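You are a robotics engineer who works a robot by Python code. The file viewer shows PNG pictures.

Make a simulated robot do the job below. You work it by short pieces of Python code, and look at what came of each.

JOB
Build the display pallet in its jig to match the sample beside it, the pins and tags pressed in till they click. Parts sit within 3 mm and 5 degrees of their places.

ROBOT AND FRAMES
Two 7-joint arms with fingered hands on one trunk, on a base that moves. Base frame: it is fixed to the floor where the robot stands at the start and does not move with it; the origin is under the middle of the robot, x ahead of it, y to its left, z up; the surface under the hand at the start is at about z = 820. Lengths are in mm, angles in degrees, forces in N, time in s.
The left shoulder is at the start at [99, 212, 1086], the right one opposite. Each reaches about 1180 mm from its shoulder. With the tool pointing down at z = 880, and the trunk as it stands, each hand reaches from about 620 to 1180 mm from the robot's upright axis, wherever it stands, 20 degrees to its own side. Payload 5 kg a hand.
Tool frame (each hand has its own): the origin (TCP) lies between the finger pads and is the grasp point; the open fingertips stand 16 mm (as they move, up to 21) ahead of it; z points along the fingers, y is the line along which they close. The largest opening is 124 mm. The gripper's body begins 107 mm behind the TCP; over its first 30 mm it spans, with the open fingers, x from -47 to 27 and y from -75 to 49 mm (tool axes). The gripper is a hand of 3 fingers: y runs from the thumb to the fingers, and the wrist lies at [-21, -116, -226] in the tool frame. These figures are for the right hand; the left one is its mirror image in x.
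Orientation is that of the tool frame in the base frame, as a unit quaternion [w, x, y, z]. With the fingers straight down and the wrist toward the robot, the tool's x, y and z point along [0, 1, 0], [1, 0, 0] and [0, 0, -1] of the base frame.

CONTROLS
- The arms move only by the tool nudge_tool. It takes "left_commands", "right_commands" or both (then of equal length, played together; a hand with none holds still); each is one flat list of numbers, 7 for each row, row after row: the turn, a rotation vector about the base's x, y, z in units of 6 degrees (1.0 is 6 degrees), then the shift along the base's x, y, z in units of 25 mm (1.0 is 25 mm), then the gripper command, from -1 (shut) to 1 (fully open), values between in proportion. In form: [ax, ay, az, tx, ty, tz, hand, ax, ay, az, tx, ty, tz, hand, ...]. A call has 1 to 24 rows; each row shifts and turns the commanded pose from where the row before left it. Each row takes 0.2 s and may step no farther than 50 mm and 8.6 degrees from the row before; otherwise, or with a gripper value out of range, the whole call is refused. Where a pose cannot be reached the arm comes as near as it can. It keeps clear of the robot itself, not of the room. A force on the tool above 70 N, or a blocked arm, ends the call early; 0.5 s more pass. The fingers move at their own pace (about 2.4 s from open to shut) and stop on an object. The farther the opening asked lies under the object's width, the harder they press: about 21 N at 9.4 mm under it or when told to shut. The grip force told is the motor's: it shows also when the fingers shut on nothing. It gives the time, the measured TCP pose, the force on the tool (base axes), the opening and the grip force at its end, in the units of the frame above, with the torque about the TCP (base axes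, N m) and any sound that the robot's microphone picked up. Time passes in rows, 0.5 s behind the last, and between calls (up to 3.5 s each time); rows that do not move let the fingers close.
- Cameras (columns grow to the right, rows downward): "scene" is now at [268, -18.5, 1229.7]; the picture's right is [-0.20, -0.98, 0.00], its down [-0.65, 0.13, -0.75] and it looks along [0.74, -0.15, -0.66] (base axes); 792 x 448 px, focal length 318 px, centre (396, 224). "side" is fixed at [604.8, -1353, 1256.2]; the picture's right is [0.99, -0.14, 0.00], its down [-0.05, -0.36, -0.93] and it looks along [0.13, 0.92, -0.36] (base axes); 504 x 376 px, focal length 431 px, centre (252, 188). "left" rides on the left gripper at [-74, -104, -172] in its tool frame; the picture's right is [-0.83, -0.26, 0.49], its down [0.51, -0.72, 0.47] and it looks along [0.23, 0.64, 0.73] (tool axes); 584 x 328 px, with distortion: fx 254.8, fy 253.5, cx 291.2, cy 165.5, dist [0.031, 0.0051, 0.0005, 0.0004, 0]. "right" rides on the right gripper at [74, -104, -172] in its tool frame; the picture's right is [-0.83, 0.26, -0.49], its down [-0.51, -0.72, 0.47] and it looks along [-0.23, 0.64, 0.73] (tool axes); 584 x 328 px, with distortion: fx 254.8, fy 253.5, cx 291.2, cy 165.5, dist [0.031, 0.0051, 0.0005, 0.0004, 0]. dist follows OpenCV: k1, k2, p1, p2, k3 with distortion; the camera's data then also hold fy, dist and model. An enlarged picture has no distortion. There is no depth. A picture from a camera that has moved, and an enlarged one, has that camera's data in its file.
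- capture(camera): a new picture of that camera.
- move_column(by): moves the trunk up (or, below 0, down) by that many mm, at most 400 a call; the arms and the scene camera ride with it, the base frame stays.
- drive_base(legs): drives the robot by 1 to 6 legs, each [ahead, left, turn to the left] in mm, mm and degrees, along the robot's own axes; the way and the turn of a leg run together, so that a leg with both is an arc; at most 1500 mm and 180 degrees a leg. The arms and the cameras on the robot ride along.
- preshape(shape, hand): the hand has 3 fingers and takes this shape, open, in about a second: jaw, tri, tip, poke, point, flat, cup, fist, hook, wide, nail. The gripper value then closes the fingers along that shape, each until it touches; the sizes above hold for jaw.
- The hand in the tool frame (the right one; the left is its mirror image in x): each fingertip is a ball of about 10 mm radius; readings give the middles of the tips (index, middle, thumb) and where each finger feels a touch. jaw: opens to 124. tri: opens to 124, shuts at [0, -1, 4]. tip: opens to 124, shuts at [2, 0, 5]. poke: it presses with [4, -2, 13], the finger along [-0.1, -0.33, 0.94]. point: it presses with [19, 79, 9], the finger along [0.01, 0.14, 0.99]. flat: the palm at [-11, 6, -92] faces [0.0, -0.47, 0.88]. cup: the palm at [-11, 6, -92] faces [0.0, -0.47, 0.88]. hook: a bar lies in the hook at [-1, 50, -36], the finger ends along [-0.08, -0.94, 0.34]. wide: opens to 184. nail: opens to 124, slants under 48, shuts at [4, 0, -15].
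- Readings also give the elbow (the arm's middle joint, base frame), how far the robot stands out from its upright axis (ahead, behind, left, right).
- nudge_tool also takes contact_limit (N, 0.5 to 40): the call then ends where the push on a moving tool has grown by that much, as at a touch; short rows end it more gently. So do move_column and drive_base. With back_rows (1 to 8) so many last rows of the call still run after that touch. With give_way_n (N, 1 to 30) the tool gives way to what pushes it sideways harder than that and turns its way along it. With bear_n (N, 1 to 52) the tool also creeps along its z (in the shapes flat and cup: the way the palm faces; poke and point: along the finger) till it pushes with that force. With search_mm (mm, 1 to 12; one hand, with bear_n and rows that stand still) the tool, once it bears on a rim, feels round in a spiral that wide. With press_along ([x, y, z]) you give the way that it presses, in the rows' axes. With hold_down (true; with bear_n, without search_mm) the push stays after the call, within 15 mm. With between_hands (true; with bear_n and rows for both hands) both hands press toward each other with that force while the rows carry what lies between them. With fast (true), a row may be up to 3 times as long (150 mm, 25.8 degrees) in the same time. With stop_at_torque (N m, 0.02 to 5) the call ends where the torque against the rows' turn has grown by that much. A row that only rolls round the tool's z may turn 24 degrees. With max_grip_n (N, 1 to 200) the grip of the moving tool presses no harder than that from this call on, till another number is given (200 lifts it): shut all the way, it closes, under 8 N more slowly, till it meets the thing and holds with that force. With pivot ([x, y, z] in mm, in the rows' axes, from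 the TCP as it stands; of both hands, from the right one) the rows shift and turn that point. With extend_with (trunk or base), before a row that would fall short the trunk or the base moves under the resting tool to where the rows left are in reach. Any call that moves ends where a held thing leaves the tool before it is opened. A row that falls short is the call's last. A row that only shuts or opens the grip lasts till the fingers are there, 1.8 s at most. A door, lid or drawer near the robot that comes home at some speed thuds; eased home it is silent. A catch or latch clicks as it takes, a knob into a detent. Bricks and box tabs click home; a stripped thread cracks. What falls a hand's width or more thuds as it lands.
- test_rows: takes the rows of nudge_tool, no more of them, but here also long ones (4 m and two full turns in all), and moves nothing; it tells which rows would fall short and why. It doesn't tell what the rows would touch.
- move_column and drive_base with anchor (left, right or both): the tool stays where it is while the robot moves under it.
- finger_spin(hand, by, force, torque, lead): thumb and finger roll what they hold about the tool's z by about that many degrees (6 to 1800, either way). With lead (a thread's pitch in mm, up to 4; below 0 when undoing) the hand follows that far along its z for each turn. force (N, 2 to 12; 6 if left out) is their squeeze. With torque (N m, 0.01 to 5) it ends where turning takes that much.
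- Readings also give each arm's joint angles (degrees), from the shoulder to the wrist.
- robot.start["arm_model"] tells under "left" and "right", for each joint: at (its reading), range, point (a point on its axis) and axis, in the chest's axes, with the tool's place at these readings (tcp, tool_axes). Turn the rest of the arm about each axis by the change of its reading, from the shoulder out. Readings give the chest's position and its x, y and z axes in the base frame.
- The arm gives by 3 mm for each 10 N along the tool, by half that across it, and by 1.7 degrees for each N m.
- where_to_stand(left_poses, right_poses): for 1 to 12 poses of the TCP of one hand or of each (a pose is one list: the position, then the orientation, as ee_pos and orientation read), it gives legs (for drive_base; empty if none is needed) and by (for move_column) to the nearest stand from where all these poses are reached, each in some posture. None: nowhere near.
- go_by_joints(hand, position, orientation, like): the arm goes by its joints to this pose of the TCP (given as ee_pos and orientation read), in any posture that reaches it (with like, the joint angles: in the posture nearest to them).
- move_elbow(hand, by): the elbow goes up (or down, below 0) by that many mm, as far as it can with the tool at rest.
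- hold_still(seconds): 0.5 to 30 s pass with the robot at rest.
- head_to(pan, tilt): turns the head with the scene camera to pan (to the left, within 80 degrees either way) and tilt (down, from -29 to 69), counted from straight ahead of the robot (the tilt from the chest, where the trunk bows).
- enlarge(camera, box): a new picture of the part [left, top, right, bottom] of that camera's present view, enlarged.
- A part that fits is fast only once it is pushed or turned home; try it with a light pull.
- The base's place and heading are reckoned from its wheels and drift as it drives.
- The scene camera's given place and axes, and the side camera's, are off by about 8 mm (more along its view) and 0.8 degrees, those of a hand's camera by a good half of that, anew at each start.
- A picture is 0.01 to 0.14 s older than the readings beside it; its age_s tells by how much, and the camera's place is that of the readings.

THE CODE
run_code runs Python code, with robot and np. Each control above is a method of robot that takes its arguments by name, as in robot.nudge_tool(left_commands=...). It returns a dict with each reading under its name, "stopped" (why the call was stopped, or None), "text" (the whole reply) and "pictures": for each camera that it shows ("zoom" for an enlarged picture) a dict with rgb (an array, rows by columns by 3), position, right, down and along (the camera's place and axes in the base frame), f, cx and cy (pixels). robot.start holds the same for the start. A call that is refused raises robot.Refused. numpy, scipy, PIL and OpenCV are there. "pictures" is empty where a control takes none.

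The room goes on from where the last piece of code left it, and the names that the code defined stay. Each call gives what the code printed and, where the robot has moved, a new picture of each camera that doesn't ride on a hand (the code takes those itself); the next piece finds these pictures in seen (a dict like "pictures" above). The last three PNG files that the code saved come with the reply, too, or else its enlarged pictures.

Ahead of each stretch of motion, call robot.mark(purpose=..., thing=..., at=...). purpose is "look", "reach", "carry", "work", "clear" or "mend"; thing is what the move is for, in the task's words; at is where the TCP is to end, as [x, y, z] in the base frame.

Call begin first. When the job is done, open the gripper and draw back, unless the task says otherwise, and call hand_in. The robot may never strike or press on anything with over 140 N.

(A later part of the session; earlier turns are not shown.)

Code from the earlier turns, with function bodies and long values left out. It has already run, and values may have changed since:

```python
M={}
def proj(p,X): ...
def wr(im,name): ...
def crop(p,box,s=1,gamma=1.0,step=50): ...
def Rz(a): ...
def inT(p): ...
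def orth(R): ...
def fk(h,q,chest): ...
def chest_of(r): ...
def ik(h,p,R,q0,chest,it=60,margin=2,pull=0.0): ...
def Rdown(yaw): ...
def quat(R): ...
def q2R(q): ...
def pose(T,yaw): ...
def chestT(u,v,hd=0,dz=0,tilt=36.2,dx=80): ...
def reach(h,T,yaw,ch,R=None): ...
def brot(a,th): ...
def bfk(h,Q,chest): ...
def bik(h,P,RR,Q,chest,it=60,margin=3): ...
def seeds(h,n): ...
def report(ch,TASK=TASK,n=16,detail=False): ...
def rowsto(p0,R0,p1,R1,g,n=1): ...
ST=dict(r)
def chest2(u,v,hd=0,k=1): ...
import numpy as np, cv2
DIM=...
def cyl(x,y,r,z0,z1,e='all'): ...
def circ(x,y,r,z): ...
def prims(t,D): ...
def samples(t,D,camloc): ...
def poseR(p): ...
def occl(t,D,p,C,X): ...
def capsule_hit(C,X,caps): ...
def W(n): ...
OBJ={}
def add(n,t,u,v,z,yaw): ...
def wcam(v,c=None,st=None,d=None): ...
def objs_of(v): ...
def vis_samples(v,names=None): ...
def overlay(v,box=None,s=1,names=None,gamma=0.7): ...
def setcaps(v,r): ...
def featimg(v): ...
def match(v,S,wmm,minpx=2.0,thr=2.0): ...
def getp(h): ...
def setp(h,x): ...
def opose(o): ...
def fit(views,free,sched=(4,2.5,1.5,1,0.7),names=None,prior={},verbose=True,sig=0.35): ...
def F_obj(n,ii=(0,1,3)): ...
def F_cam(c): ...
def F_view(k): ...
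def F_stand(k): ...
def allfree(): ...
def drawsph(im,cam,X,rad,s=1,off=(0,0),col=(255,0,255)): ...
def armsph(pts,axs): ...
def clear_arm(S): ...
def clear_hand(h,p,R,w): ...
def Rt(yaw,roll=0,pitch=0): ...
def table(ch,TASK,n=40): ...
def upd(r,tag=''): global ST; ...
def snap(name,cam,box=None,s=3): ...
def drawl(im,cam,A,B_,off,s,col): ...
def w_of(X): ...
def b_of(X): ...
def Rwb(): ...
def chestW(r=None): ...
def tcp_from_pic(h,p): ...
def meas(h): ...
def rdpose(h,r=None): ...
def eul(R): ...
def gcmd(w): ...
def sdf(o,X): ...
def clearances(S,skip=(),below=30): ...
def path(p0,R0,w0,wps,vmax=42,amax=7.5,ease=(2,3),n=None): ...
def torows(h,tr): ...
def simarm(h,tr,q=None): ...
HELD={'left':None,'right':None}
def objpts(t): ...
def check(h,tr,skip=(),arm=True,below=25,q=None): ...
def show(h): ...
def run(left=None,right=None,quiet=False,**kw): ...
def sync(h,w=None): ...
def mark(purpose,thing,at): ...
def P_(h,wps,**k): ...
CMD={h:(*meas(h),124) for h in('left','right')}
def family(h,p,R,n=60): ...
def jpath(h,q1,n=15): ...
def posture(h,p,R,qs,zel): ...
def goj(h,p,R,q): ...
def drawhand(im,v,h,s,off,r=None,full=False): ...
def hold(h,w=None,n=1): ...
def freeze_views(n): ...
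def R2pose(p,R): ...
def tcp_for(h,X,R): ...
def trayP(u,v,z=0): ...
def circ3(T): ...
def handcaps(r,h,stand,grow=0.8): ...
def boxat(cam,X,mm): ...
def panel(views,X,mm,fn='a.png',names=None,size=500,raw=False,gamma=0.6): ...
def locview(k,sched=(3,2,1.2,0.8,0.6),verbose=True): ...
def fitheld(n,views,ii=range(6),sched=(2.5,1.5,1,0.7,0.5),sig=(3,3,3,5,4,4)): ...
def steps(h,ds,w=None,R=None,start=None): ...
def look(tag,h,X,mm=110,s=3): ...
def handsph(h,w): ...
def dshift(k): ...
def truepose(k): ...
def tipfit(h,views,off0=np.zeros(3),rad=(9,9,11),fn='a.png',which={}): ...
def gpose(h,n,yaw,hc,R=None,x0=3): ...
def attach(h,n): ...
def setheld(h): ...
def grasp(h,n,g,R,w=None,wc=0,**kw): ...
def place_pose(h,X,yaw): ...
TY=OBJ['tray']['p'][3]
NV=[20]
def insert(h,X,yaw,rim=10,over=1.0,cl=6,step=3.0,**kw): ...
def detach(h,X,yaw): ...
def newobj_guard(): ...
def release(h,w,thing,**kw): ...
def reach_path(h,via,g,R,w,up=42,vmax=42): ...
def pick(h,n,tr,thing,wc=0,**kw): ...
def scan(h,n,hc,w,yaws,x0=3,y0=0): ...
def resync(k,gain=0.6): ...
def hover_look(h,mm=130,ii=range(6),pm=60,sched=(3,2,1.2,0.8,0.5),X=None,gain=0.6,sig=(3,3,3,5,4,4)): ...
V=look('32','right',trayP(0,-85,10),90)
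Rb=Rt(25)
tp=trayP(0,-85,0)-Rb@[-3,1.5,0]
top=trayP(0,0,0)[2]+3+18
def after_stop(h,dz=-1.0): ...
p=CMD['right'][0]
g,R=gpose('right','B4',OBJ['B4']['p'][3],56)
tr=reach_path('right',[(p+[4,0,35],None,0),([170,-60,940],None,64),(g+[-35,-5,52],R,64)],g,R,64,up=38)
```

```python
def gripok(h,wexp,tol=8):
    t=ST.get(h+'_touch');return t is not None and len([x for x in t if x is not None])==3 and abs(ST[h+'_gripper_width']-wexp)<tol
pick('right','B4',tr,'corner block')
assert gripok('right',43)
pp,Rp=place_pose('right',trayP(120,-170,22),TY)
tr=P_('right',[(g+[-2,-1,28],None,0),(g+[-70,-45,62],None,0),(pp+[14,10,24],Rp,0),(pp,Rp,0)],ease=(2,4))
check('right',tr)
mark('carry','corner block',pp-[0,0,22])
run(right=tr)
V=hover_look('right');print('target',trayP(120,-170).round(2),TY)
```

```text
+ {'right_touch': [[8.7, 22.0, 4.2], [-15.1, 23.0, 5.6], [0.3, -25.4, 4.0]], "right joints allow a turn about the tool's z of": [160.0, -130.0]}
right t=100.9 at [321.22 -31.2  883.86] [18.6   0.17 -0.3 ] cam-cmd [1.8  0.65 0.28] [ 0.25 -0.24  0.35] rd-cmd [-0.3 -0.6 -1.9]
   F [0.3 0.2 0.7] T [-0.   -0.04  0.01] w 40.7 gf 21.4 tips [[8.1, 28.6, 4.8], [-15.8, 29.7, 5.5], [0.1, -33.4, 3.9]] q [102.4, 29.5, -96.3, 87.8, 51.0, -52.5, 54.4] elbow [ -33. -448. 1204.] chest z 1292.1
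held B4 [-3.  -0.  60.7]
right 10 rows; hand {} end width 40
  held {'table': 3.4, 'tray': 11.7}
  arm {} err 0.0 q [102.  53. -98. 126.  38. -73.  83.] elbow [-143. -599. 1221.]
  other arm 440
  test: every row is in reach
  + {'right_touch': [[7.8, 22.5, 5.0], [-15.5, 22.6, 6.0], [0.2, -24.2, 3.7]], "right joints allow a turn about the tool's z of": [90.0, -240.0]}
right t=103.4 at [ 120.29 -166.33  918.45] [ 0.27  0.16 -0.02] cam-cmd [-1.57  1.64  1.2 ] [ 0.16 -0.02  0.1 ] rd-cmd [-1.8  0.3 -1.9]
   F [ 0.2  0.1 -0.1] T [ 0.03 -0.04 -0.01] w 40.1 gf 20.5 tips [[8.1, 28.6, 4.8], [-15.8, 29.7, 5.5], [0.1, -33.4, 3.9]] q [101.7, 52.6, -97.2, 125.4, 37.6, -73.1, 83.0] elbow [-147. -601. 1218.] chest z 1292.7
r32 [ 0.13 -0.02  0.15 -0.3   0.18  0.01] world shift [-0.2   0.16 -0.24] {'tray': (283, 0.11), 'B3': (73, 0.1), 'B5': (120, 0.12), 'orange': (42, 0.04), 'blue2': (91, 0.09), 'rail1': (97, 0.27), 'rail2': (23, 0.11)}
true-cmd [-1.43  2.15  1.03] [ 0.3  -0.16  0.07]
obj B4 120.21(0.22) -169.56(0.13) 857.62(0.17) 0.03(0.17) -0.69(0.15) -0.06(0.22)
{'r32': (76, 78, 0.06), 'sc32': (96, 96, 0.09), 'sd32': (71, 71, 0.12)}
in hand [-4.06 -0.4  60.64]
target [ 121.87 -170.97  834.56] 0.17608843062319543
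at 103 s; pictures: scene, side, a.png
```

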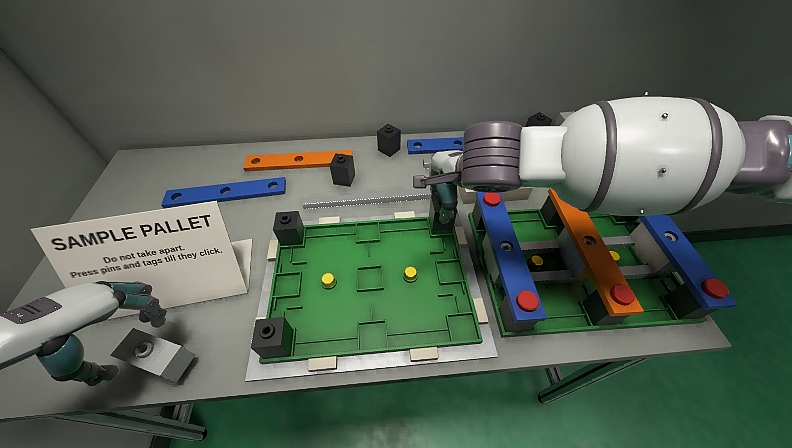

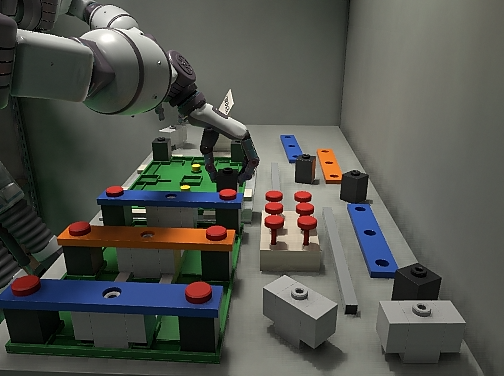

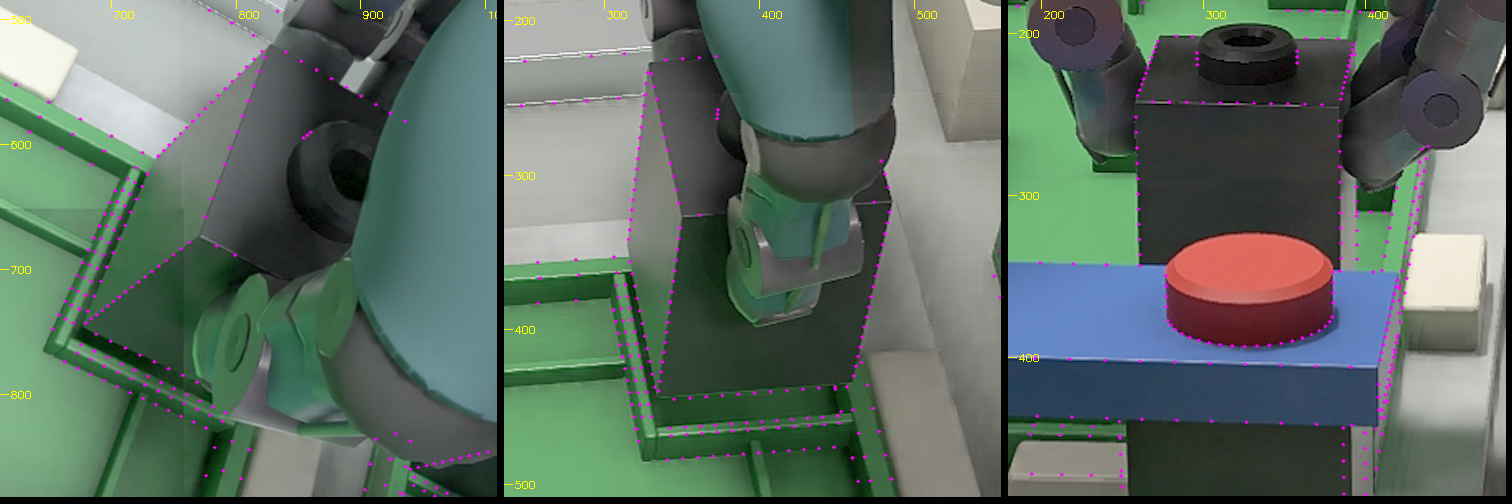

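```python
r=insert('right',trayP(120,-170),TY,over=0.5)
def seated(h,X,yaw,tol=1.8):
    pp,_=place_pose(h,X,yaw);return abs((meas(h)[0][2]+rdpose(h)[0][2]+2.1)/2-pp[2])<tol
assert seated('right',trayP(120,-170),TY)
if r['stopped']: after_stop('right')
detach('right',trayP(120,-170),TY)
release('right',62,'corner block')
p=CMD['right'][0];g,R=gpose('right','rail1',OBJ['rail1']['p'][3],13.2,x0=2)
tr=reach_path('right',[(p+[0,0,32],None,62),(p+[45,60,42],None,38),(g+[-10,-12,65],R,38)],g,R,38,up=35)
check('right',tr)
```

```text
+ {'right_touch': [[8.1, 23.0, 4.8], [-16.0, 23.0, 4.1], [0.8, -25.4, 4.1]], "right joints allow a turn about the tool's z of": [100.0, -240.0]}
right t=105.0 at [ 122.44 -167.89  895.76] [ 0.22  0.74 -0.09] cam-cmd [0.3  0.07 1.  ] [-0.26  0.01 -0.16] rd-cmd [-0.7 -0.8 -1.2]
   F [-0.9 -0.3  0.1] T [-0.01  0.04  0.01] w 40.1 gf 21.3 tips [[8.1, 28.6, 4.8], [-15.8, 29.7, 5.5], [0.1, -33.4, 3.9]] q [99.5, 52.6, -97.5, 124.2, 35.4, -71.3, 83.4] elbow [-147. -601. 1210.] chest z 1292.6
height over seat by camera pose 0.5, by reading 0.4
  + {'left_mean force': [0.24, -0.05, -0.24], 'right_mean force': [-0.1, -0.06, 0.02], "right joints allow a turn about the tool's z of": [100.0, -240.0]}
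right 11 rows; hand {'table': 2.6, 'B4': 4.7, 'rail1': 8.5, 'tray': 19.4} end width 38
  arm {} err 0.1 q [ 98.  30. -97. 100.  36. -70.  83.] elbow [ -40. -449. 1168.]
  other arm 360
  test: every row is in reach
at 106 s; pictures: scene, side
```

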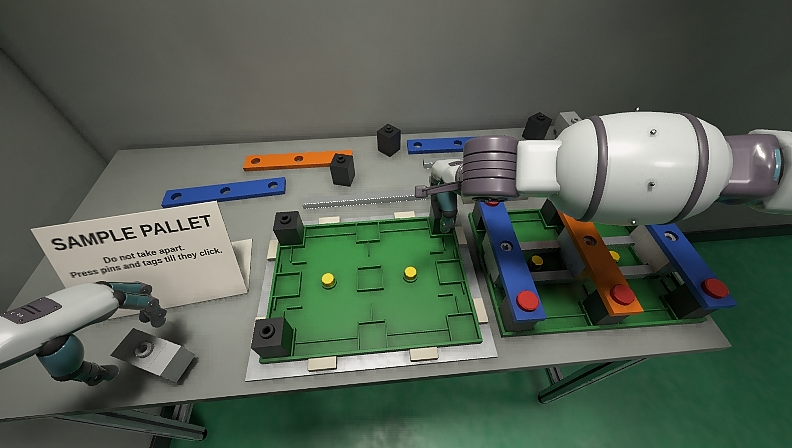

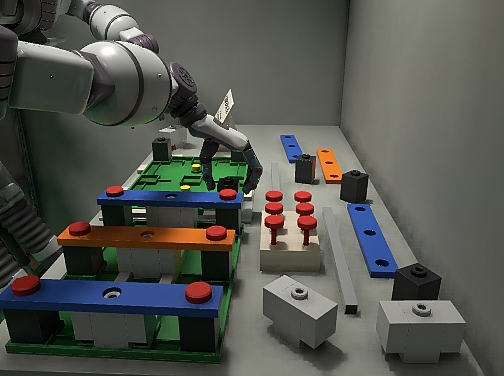

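```python
tr=reach_path('right',[(p+[0,0,38],None,62),(p+[45,60,54],None,62),(g+[-10,-12,68],R,38)],g,R,38,up=35)
check('right',tr,arm=False)
mark('reach','rail',g);run(right=tr)
def at_grasp(h,g,tag=None):
    NV[0]+=1;k=h[0]+str(NV[0]);snap(k,h,None,3);locview(k);resync(k,0.8);print('true - grasp',(truepose(k)[0]-g).round(2));return k
k=at_grasp('right',g)
```

```text
right 11 rows; hand {'table': 2.6, 'B4': 6.6, 'rail1': 8.5, 'tray': 19.4} end width 38
  test: every row is in reach
  + {"right joints allow a turn about the tool's z of": [110.0, -220.0]}
right t=109.0 at [232.97 -22.93 839.49] [ 1.29 -0.15  0.01] cam-cmd [-0.92  1.01 -1.29] [-0.15  0.01  0.2 ] rd-cmd [-1.1 -1.1 -3.8]
   F [ 0.1  0.3 -0.6] T [ 0.04 -0.    0.  ] w 38.9 gf 0.0 tips [[8.3, 28.6, 4.8], [-16.5, 28.9, 4.7], [0.1, -30.1, 3.3]] q [97.8, 29.9, -97.5, 100.1, 36.4, -69.3, 82.5] elbow [ -43. -447. 1164.] chest z 1291.8
r33 [-0.06  0.02 -0.    0.56 -0.27 -0.21] world shift [ 0.21 -0.27  0.56] {'tray': (37, 0.27), 'B3': (121, 0.13), 'orange': (26, 0.03), 'rail1': (89, 0.13)}
true-cmd [-0.86  0.58 -0.77] [-0.18  0.05  0.17]
true - grasp [-0.86  0.58 -0.77]
at 109 s; pictures: scene, side, 803_zoom.png, 804_zoom.png, 805_zoom.png
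```

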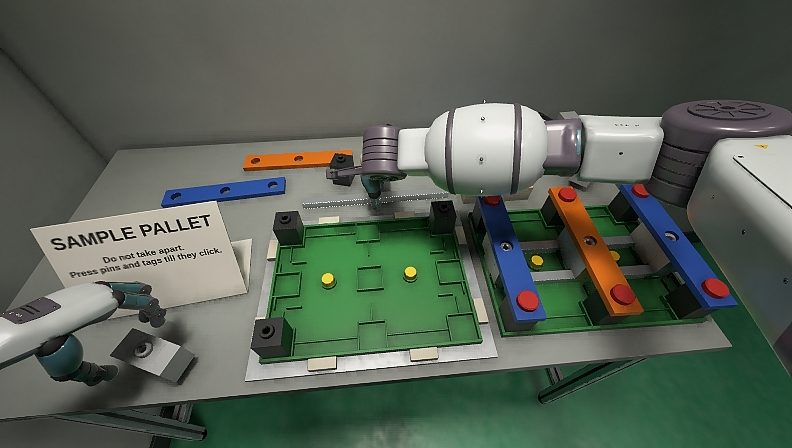

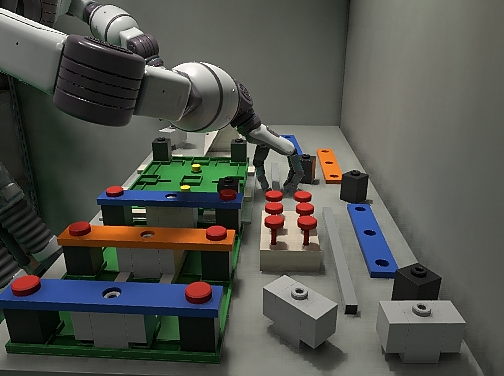

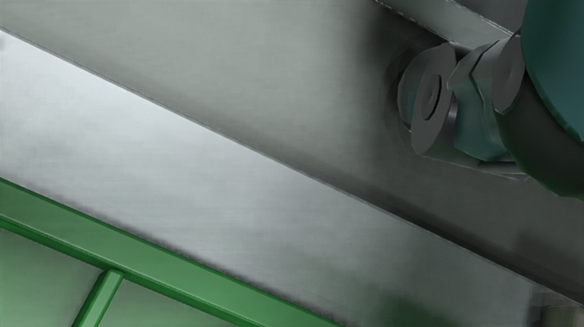

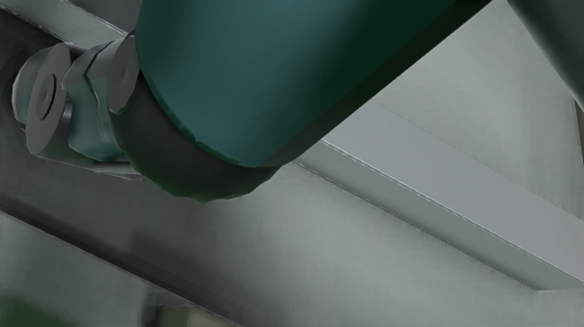

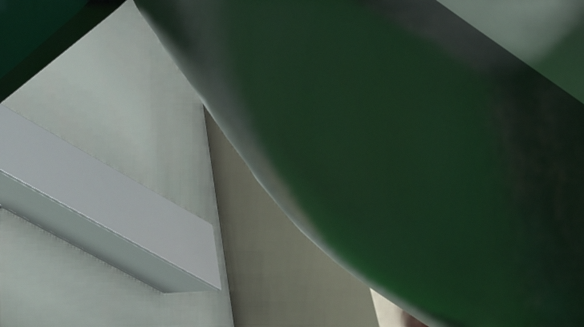

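```python
gg=g+[0,0,0.3]
r=run(right=[(gg,R,0),(gg,R,0)]);attach('right','rail1')
assert gripok('right',16)
RU=38.3
pp,Rp=place_pose('right',trayP(RU,0,10+14),TY)
tr=P_('right',[(gg+[-1,0,30],R,0),(gg+[-28,8,105],None,0),([122,0,965],Rp,0),(pp+[10,0,70],Rp,0),(pp+[0,0,25],Rp,0),(pp,Rp,0)],ease=(2,3.5),vmax=34)
check('right',tr)
```

```text
+ {"right joints allow a turn about the tool's z of": [110.0, -220.0]}
right t=109.9 at [234.89 -24.85 840.08] [ 1.4  -0.16  0.03] cam-cmd [ 1.   -0.91 -1.  ] [-0.17  0.02  0.32] rd-cmd [ 0.4 -1.7 -2.5]
   F [-0.4 -0.2 -0.1] T [-0.02  0.02 -0.02] w 23.2 gf 0.0 tips [[9.2, 18.5, 5.1], [-15.4, 19.7, 5.2], [1.1, -23.2, 2.9]] q [97.8, 30.0, -97.4, 100.1, 36.5, -69.3, 82.4] elbow [ -40. -452. 1164.] chest z 1291.8
held rail1 [-2.  -0.  18.2]
Traceback (most recent call last):
  File "code70", line 4, in <module>
    assert gripok('right',16)
           ~~~~~~^^^^^^^^^^^^
AssertionError
at 110 s; pictures: scene, side
```

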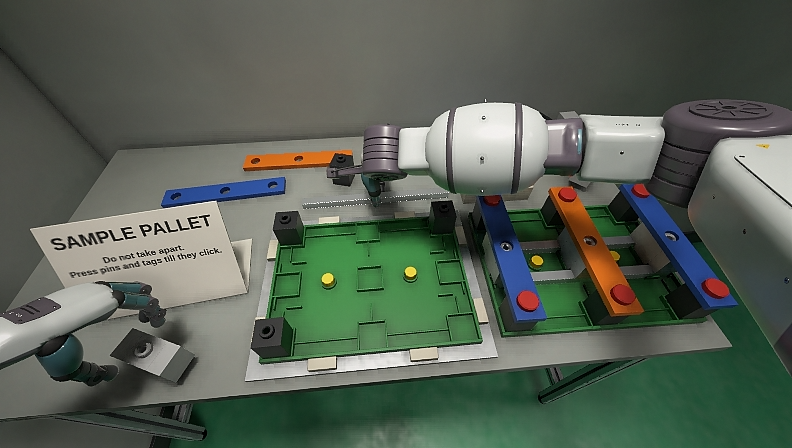

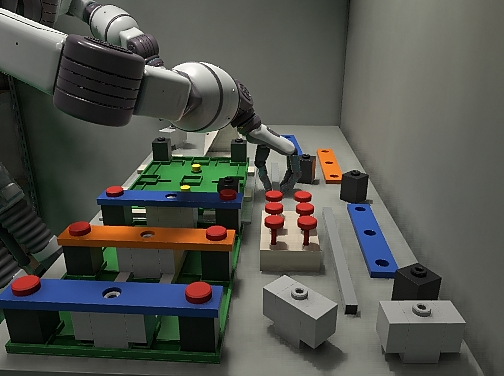

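```python
r=run(right=hold('right',0,2))
assert gripok('right',16)
RU=38.3
pp,Rp=place_pose('right',trayP(RU,0,10+14),TY)
tr=P_('right',[(gg+[-1,0,30],R,0),(gg+[-28,8,105],None,0),([122,0,965],Rp,0),(pp+[10,0,70],Rp,0),(pp+[0,0,25],Rp,0),(pp,Rp,0)],ease=(2,3.5),vmax=34)
check('right',tr)
```

```text
+ {'left_mean force': [0.21, 0.25, 0.1], 'right_mean force': [-0.1, 0.19, 0.41], 'right_touch': [[7.8, 8.5, 5.4], [-14.6, 8.0, 4.1], [0.3, -12.6, 2.8]], "right joints allow a turn about the tool's z of": [110.0, -220.0]}
right t=110.8 at [233.77 -23.74 838.92] [ 1.32 -0.09  0.06] cam-cmd [-0.11  0.2  -2.16] [-0.1   0.06  0.24] rd-cmd [ 0.9 -1.3 -2.4]
   F [-0.   0.6 -0.1] T [-0.02  0.02  0.01] w 16.9 gf 21.2 tips [[8.5, 15.7, 5.1], [-14.9, 15.2, 4.3], [0.2, -19.9, 3.1]] q [97.8, 30.0, -97.5, 100.1, 36.5, -69.2, 82.4] elbow [ -40. -452. 1164.] chest z 1291.8
right 13 rows; hand {'table': 5.7, 'tray': 17.5} end width 16
  held {'table': 2.8, 'tray': 13.9, 'tag1': 17.2, 'tag2': 17.3}
  arm {} err 0.0 q [  98.   31. -101.  127.   32.  -90.  100.] elbow [ -45. -458. 1165.]
  other arm 303
  test: every row is in reach
at 111 s; pictures: scene, side
```

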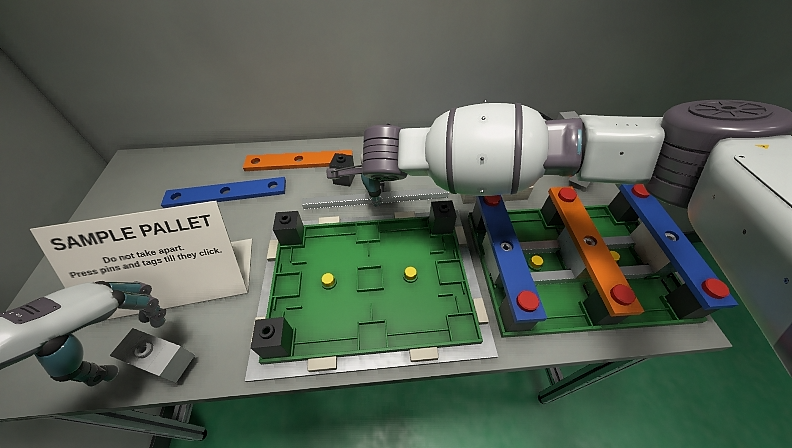

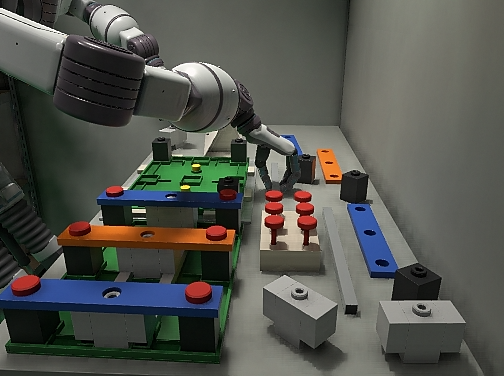

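```python
mark('carry','rail',pp-[0,0,20])
run(right=tr)
Xr=np.array([trayP(RU,-170,30),trayP(RU,170,30)])
V=hover_look('right',mm=50,X=Xr,pm=200,sched=(6,4,3,2,1.2,0.8,0.5));print('target',trayP(RU,0).round(2),TY)
def ends(V,Xs,mm=35,size=370,raw=False):
    rows=[]
    for k in V:
        panel([k]*1,Xs[0],mm,'t.png',size=size,raw=raw) if False else None
    ims=[]
    for Xe in Xs:
        row=[]
        for k in V:
            v=M[k];cam=wcam(v);c=proj(cam,Xe);hw=mm*cam['f']/((Xe-cam['position'])@cam['along']);H_,W_=v['rgb'].shape[:2]
            bx=[int(max(0,c[0]-hw)),int(max(0,c[1]-hw)),int(min(W_,c[0]+hw)),int(min(H_,c[1]+hw))];s=size/(2*hw+2)
            im=np.zeros((5,5,3),np.uint8) if (hw<0 or bx[2]-bx[0]<5 or bx[3]-bx[1]<5) else (crop(v,bx,s,0.6,0) if raw else overlay(v,bx,s,None,0.6))
            row.append(cv2.copyMakeBorder(im,0,size+4-im.shape[0],0,size+4-im.shape[1],0))
        ims.append(np.hstack(row))
    return np.vstack(ims)
wr(ends(V,[trayP(RU,175,25),trayP(RU,-175,25)],40,450),'b.png')
```

```text
+ {'right_touch': [[7.7, 7.9, 3.9], [-14.7, 7.4, 3.9], [-0.3, -11.8, 3.4]], "right joints allow a turn about the tool's z of": [70.0, -80.0]}
right t=113.7 at [ 4.0240e+01 -1.5000e-01  8.7664e+02] [0.24 0.26 0.19] cam-cmd [ 0.6  -0.93 -0.12] [0.26 0.19 0.07] rd-cmd [ 0.9 -2.3 -1.6]
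   F [-0.2 -0.2 -2.7] T [-0.05 -0.02  0.02] w 16.9 gf 21.0 tips [[8.5, 15.7, 5.1], [-14.9, 15.2, 4.3], [0.2, -19.9, 3.1]] q [97.8, 31.6, -100.8, 126.9, 31.7, -89.0, 100.3] elbow [ -44. -461. 1168.] chest z 1292.0
r34 [ 0.07  0.05  0.06  0.52 -0.04 -0.4 ] world shift [-0.09 -0.32  0.56] {'tray': (495, 0.16), 'B2': (76, 0.1), 'B3': (118, 0.12), 'B5': (62, 0.09), 'orange': (24, 0.09), 'tag1': (51, 0.12), 'tag2': (38, 0.26)}
true-cmd [ 0.75 -1.26  0.6 ] [0.27 0.09 0.03]
obj rail1 38.87(0.14) -1.68(0.24) 861.07(0.13) -0.15(0.04) 0.37(0.07) -0.74(0.48)
{'r34': (93, 99, 0.11), 'sc34': (34, 34, 0.17), 'sd34': (83, 85, 0.15)}
in hand [-1.28 -1.5  16.29]
target [ 39.65  -1.22 834.56] 0.17608843062319543
at 114 s; pictures: scene, side, a.png, b.png
```

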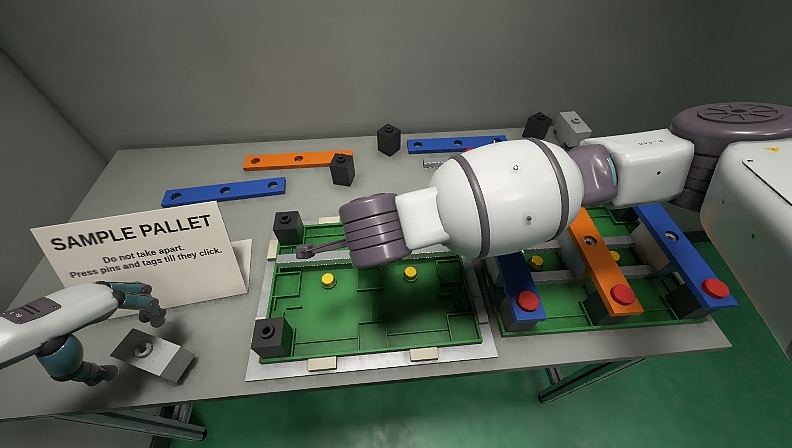

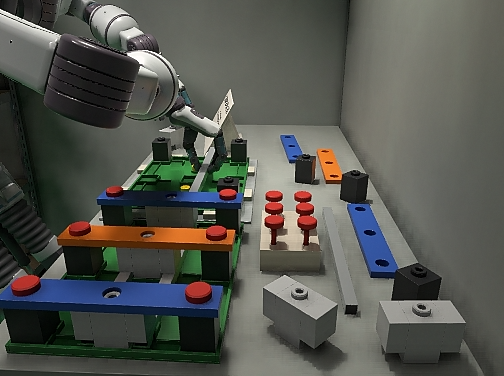

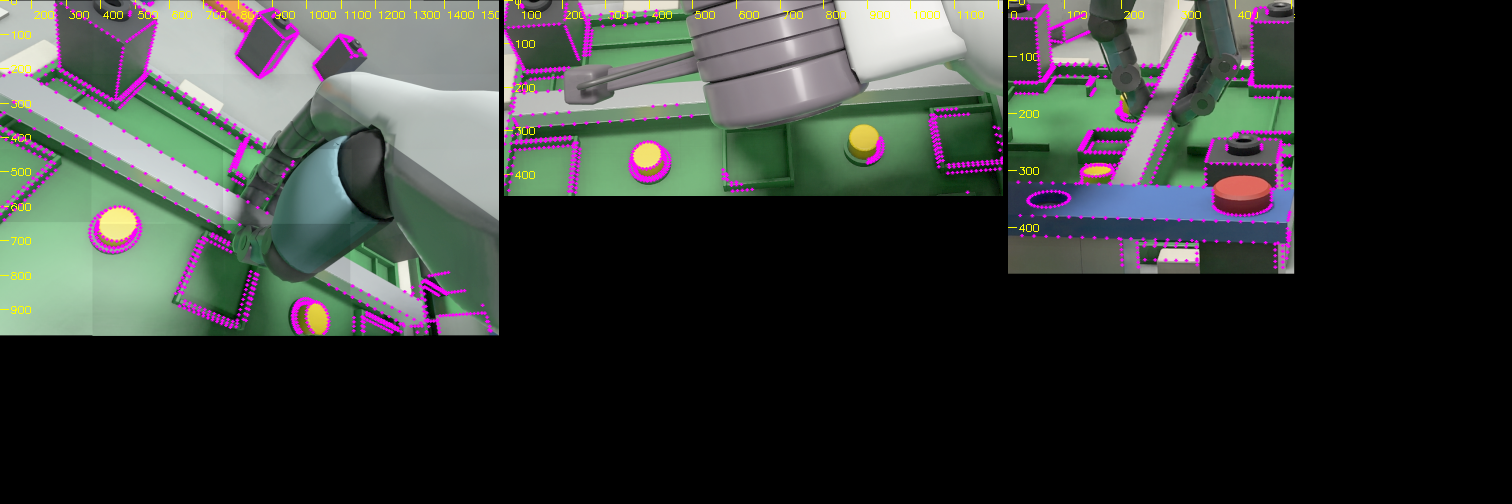

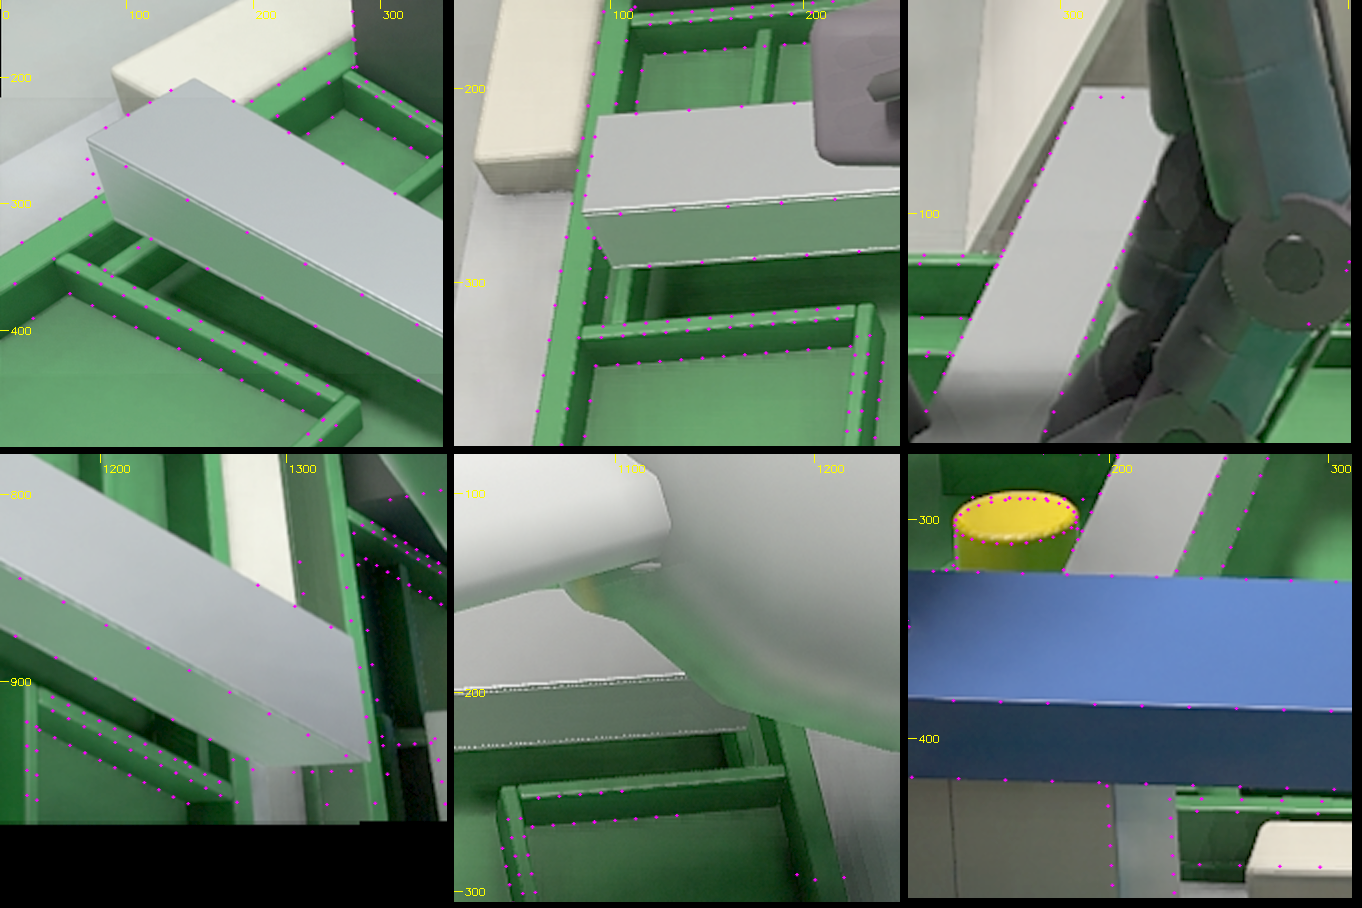

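```python
for k in V: M[k]['objs'].pop('rail1')
caps=M[V[1]]['caps'];M[V[1]]['caps']=[(a,b,r_-(9 if r_>50 else 0)) for a,b,r_ in caps]
fr=F_obj('rail1',range(6))+[('dim','rw'),('dim','rhh')]
st=fit(V,fr,(3,2.5,2,1.2,0.8,0.5),names=['rail1'],sig=0.25);print(st)
wr(ends(V,[trayP(RU,175,25),trayP(RU,-175,25)],30,450),'b.png')
```

```text
obj rail1 38.79(0.12) -1.92(0.18) 860.35(0.22) -0.13(0.03) 0.32(0.05) 0.37(0.38)
dim  rw=19.90(0.12) rhh=19.52(0.24)
{('r34', 'rail1'): (96, 99, 0.04808852762898044), ('sc34', 'rail1'): (41, 41, 0.050945380138510535), ('sd34', 'rail1'): (84, 86, 0.06480578938253077)}
at 114 s; pictures: b.png
```

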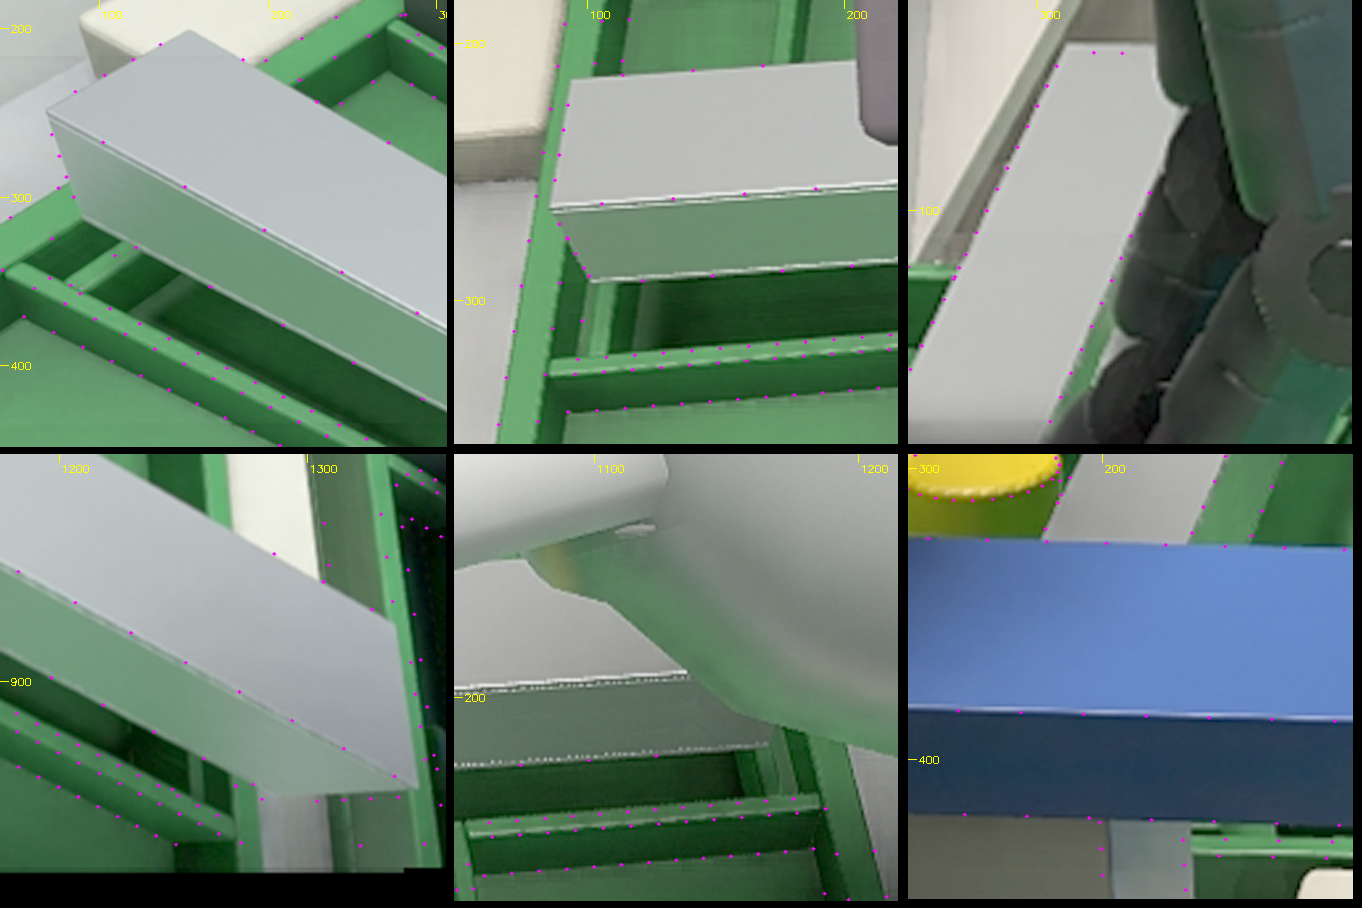

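```python
DIM.update(rw=20,rhh=19.8)
o=OBJ['rail1'];o['p'][1]+=0.4;o['p'][2]-=0.2
p,R=truepose(V[0]);HELD['right'].update(p=R.T@(o['p'][:3]-p),R=R.T@poseR(o['p']))
for k in V: M[k]['objs']['rail1']=dict(t='rail',p=o['p'].copy(),skip=True)
r=insert('right',trayP(RU,0,3.5),TY,rim=6.5,over=0,cl=5,step=2)
V=hover_look('right',mm=50,X=np.array([trayP(RU,-170,15),trayP(RU,170,15)]),pm=200,sched=(3,2,1.2,0.8,0.5));print('target',trayP(RU,0).round(2),TY)
wr(ends(V,[trayP(RU,175,12),trayP(RU,0,12),trayP(RU,-175,12)],35,400),'a.png')
```

```text
+ {'right_touch': [[8.4, 8.9, 5.4], [-15.9, 7.5, 5.1], [-0.1, -13.2, 3.8]], "right joints allow a turn about the tool's z of": [70.0, -80.0]}
right t=115.6 at [4.1800e+01 4.3000e-01 8.5595e+02] [ 0.67 -0.21 -0.26] cam-cmd [0.66 0.51 0.69] [-0.16  0.02  0.15] rd-cmd [ 0.6 -0.8 -1.1]
   F [-1.8 -0.4 -1.2] T [0.01 0.   0.02] w 14.3 gf 21.1 tips [[9.6, 15.4, 5.2], [-15.4, 15.4, 5.8], [1.7, -20.4, 2.8]] q [96.1, 31.2, -101.9, 125.4, 29.1, -88.0, 99.9] elbow [ -52. -459. 1153.] chest z 1292.0
height over seat by camera pose 0.7, by reading 1.0
r35 [ 0.11  0.   -0.05  0.17  0.3   0.23] world shift [-0.02 -0.35 -0.22] {'tray': (475, 0.15), 'B2': (49, 0.13), 'B3': (104, 0.11), 'B5': (70, 0.08), 'tag1': (52, 0.15), 'tag2': (31, 0.28)}
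true-cmd [0.99 0.31 0.63] [-0.17 -0.07  0.25]
obj rail1 40.56(0.16) -0.61(0.21) 837.57(0.13) 0.20(0.04) 0.79(0.07) 0.44(0.49)
{'r35': (88, 88, 0.08), 'sc35': (22, 22, 0.11), 'sd35': (67, 68, 0.05)}
in hand [-0.76 -1.69 18.32]
target [ 39.65  -1.22 834.56] 0.17608843062319543
at 116 s; pictures: scene, side, a.png
```

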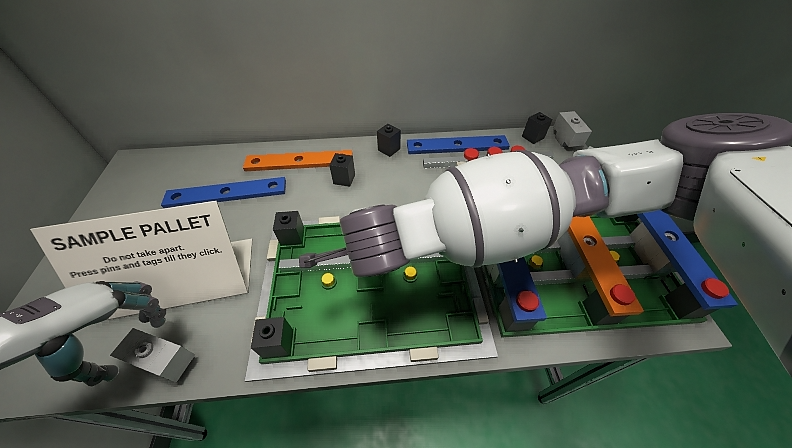

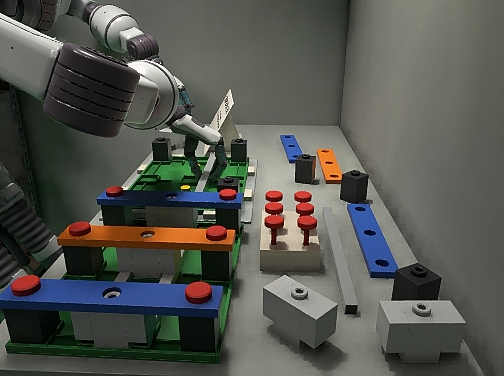

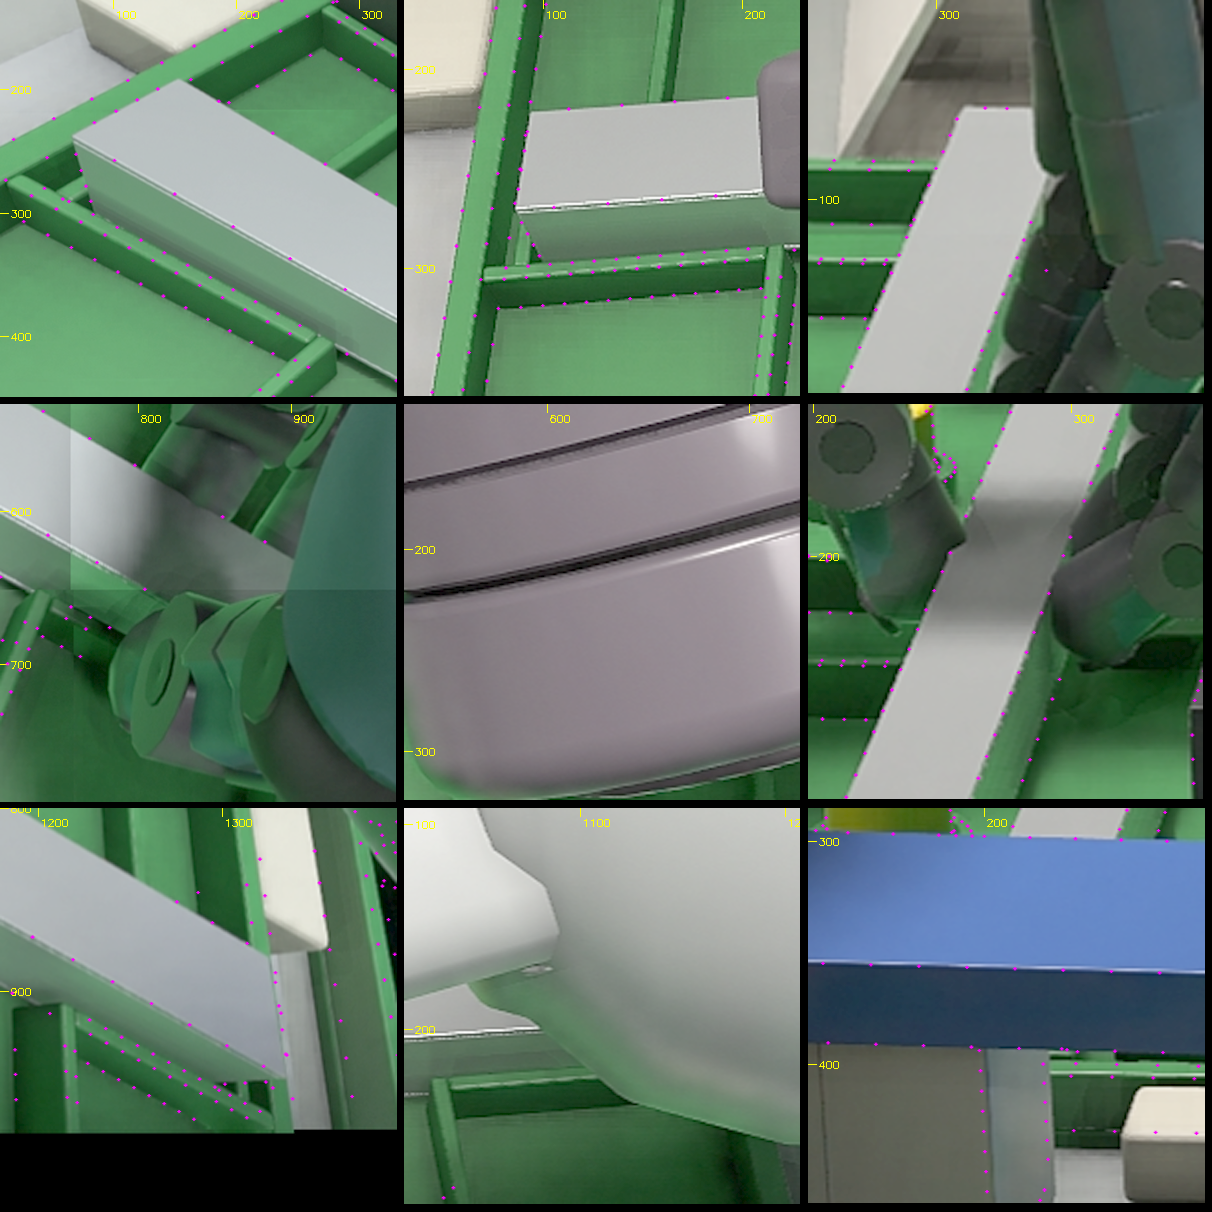

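```python
detach('right',trayP(RU,0),TY)
release('right',32,'rail')
p=CMD['right'][0];g,R=gpose('right','B5',OBJ['B5']['p'][3],56)
tr=reach_path('right',[(p+[0,0,38],CMD['right'][1],32),([200,-35,940],None,64),(g+[-45,4,54],R,64)],g,R,64,up=38)
check('right',tr)
```

```text
+ {'left_mean force': [0.08, -0.01, -0.02], 'right_mean force': [-0.64, 0.2, 0.31], "right joints allow a turn about the tool's z of": [70.0, -80.0]}
right 16 rows; hand {'rail1': 3.6, 'tray': 4.0, 'B5': 7.9, 'table': 20.6, 'wall': 21.1} end width 64
  arm {} err 0.1 q [103.  23. -94.  58.  94. -42. -13.] elbow [  -9. -392. 1201.]
  other arm 304
  test: every row is in reach
at 117 s; pictures: scene, side
```

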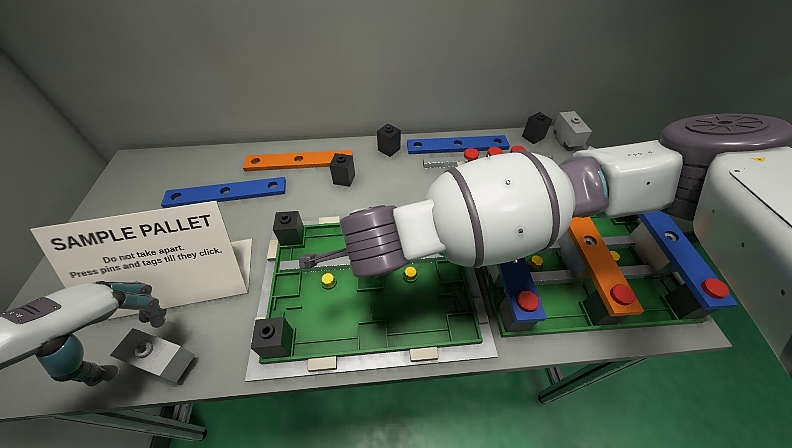

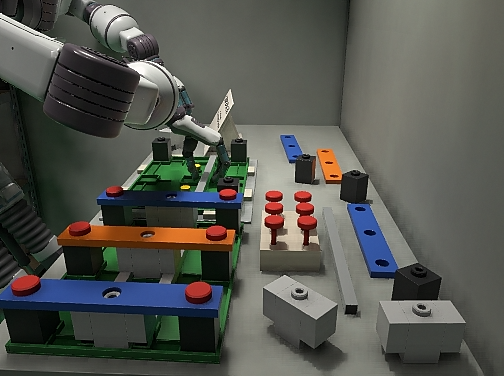

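```python
pick('right','B5',tr,'corner block')
assert gripok('right',43)
def survey(tag,names,ii=range(6),sched=(2,1.2,0.8,0.5),extra=()):
    Xs=np.array([trayP(u,v,z) for u in(-150,150) for v in(-200,200) for z in(0,90)])
    snap('sc'+tag,'scene',boxat('scene',Xs,10),5);snap('sd'+tag,'side',boxat('side',Xs,10),6)
    k='sc'+tag;O=[n for n in OBJ if n not in names and not OBJ[n].get('held')]
    fit([k],F_view(k),(2,1.2,0.8,0.6),names=O,prior={('view',k,i):(0,[.2,.2,.2,1.5,1.5,1.5][i]) for i in range(6)},verbose=False)
    V=[k,'sd'+tag]+list(extra)
    for n in names:
        fr=F_obj(n,ii if OBJ[n]['t'] not in('tag','pin') else [i for i in ii if i!=3])
        st=fit(V,fr,sched,names=[n],prior={h:(getp(h),(2,2,2,3,1.5,1.5)[h[2]]) for h in fr},verbose=False)
        o=OBJ[n]['p'];print(n,'in tray',(Rz(-TY)@(o[:3]-trayP(0,0))).round(2),'yaw %.2f'%((o[3]-TY+45)%90-45),'tilt',o[4:].round(2),{k[0][:2]:(v[0],round(v[2],2)) for k,v in (st or {}).items()})
    return V
V=survey('36',['rail1','B2','B1','B4','tag1','tag2'])
wr(overlay(M[V[0]],None,1),'a.png')
pp,Rp=place_pose('right',trayP(-120,-170,22),TY+90)
tr=P_('right',[(g+[-3,0,30],R,0),(g+[-90,0,85],None,0),([120,-90,990],None,0),(pp+[35,12,42],Rp,0),(pp+[3,1,16],Rp,0),(pp,Rp,0)],ease=(2,4))
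check('right',tr)
```

```text
+ {'right_touch': [[8.2, 21.4, 5.2], [-15.9, 21.9, 4.8], [0.8, -26.6, 3.6]], "right joints allow a turn about the tool's z of": [130.0, -40.0]}
right t=121.8 at [428.04 -69.95 883.36] [ 4.495e+01 -2.200e-01  2.000e-02] cam-cmd [-1.37  1.39 -0.22] [-0.17 -0.14 -0.02] rd-cmd [ 0.4 -0.1 -3.7]
   F [0.5 0.5 0.1] T [-0.02 -0.01  0.03] w 44.0 gf 21.1 tips [[8.8, 28.6, 5.3], [-15.5, 28.2, 5.0], [0.8, -33.9, 3.4]] q [101.5, 22.4, -91.7, 57.2, 92.5, -42.8, -13.7] elbow [ -11. -390. 1194.] chest z 1292.0
held B5 [-3.  -0.  60.7]
rail1 in tray [39.13  0.59  0.  ] yaw 0.03 tilt [-0.    0.08] {'sc': (120, 0.14), 'sd': (98, 0.09)}
B2 in tray [119.71 169.93   0.44] yaw 0.12 tilt [ 0.24 -0.13] {'sc': (95, 0.1), 'sd': (91, 0.1)}
B1 in tray [-119.87  170.57    0.46] yaw 0.51 tilt [-0.    0.17] {'sc': (99, 0.05), 'sd': (89, 0.09)}
B4 in tray [ 120.   -170.2     0.42] yaw -0.00 tilt [ 0.01 -0.15] {'sc': (96, 0.06), 'sd': (61, 0.12)}
tag1 in tray [3.000e-02 8.526e+01 9.500e-01] yaw -0.18 tilt [ 0.93 -0.52] {'sc': (52, 0.12), 'sd': (48, 0.22)}
tag2 in tray [-2.000e-02 -8.483e+01  8.400e-01] yaw -0.18 tilt [ 0.47 -0.12] {'sc': (52, 0.13), 'sd': (35, 0.13)}
right 19 rows; hand {'wall': 24.8} end width 44
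  held {'table': 3.3, 'tray': 11.7, 'blue2': 21.7}
  arm {} err 0.0 q [100.  71. -99. 140.  87. -45. -28.] elbow [-276. -683. 1236.]
  other arm 386
  test: every row is in reach
at 122 s; pictures: scene, side, a.png
```

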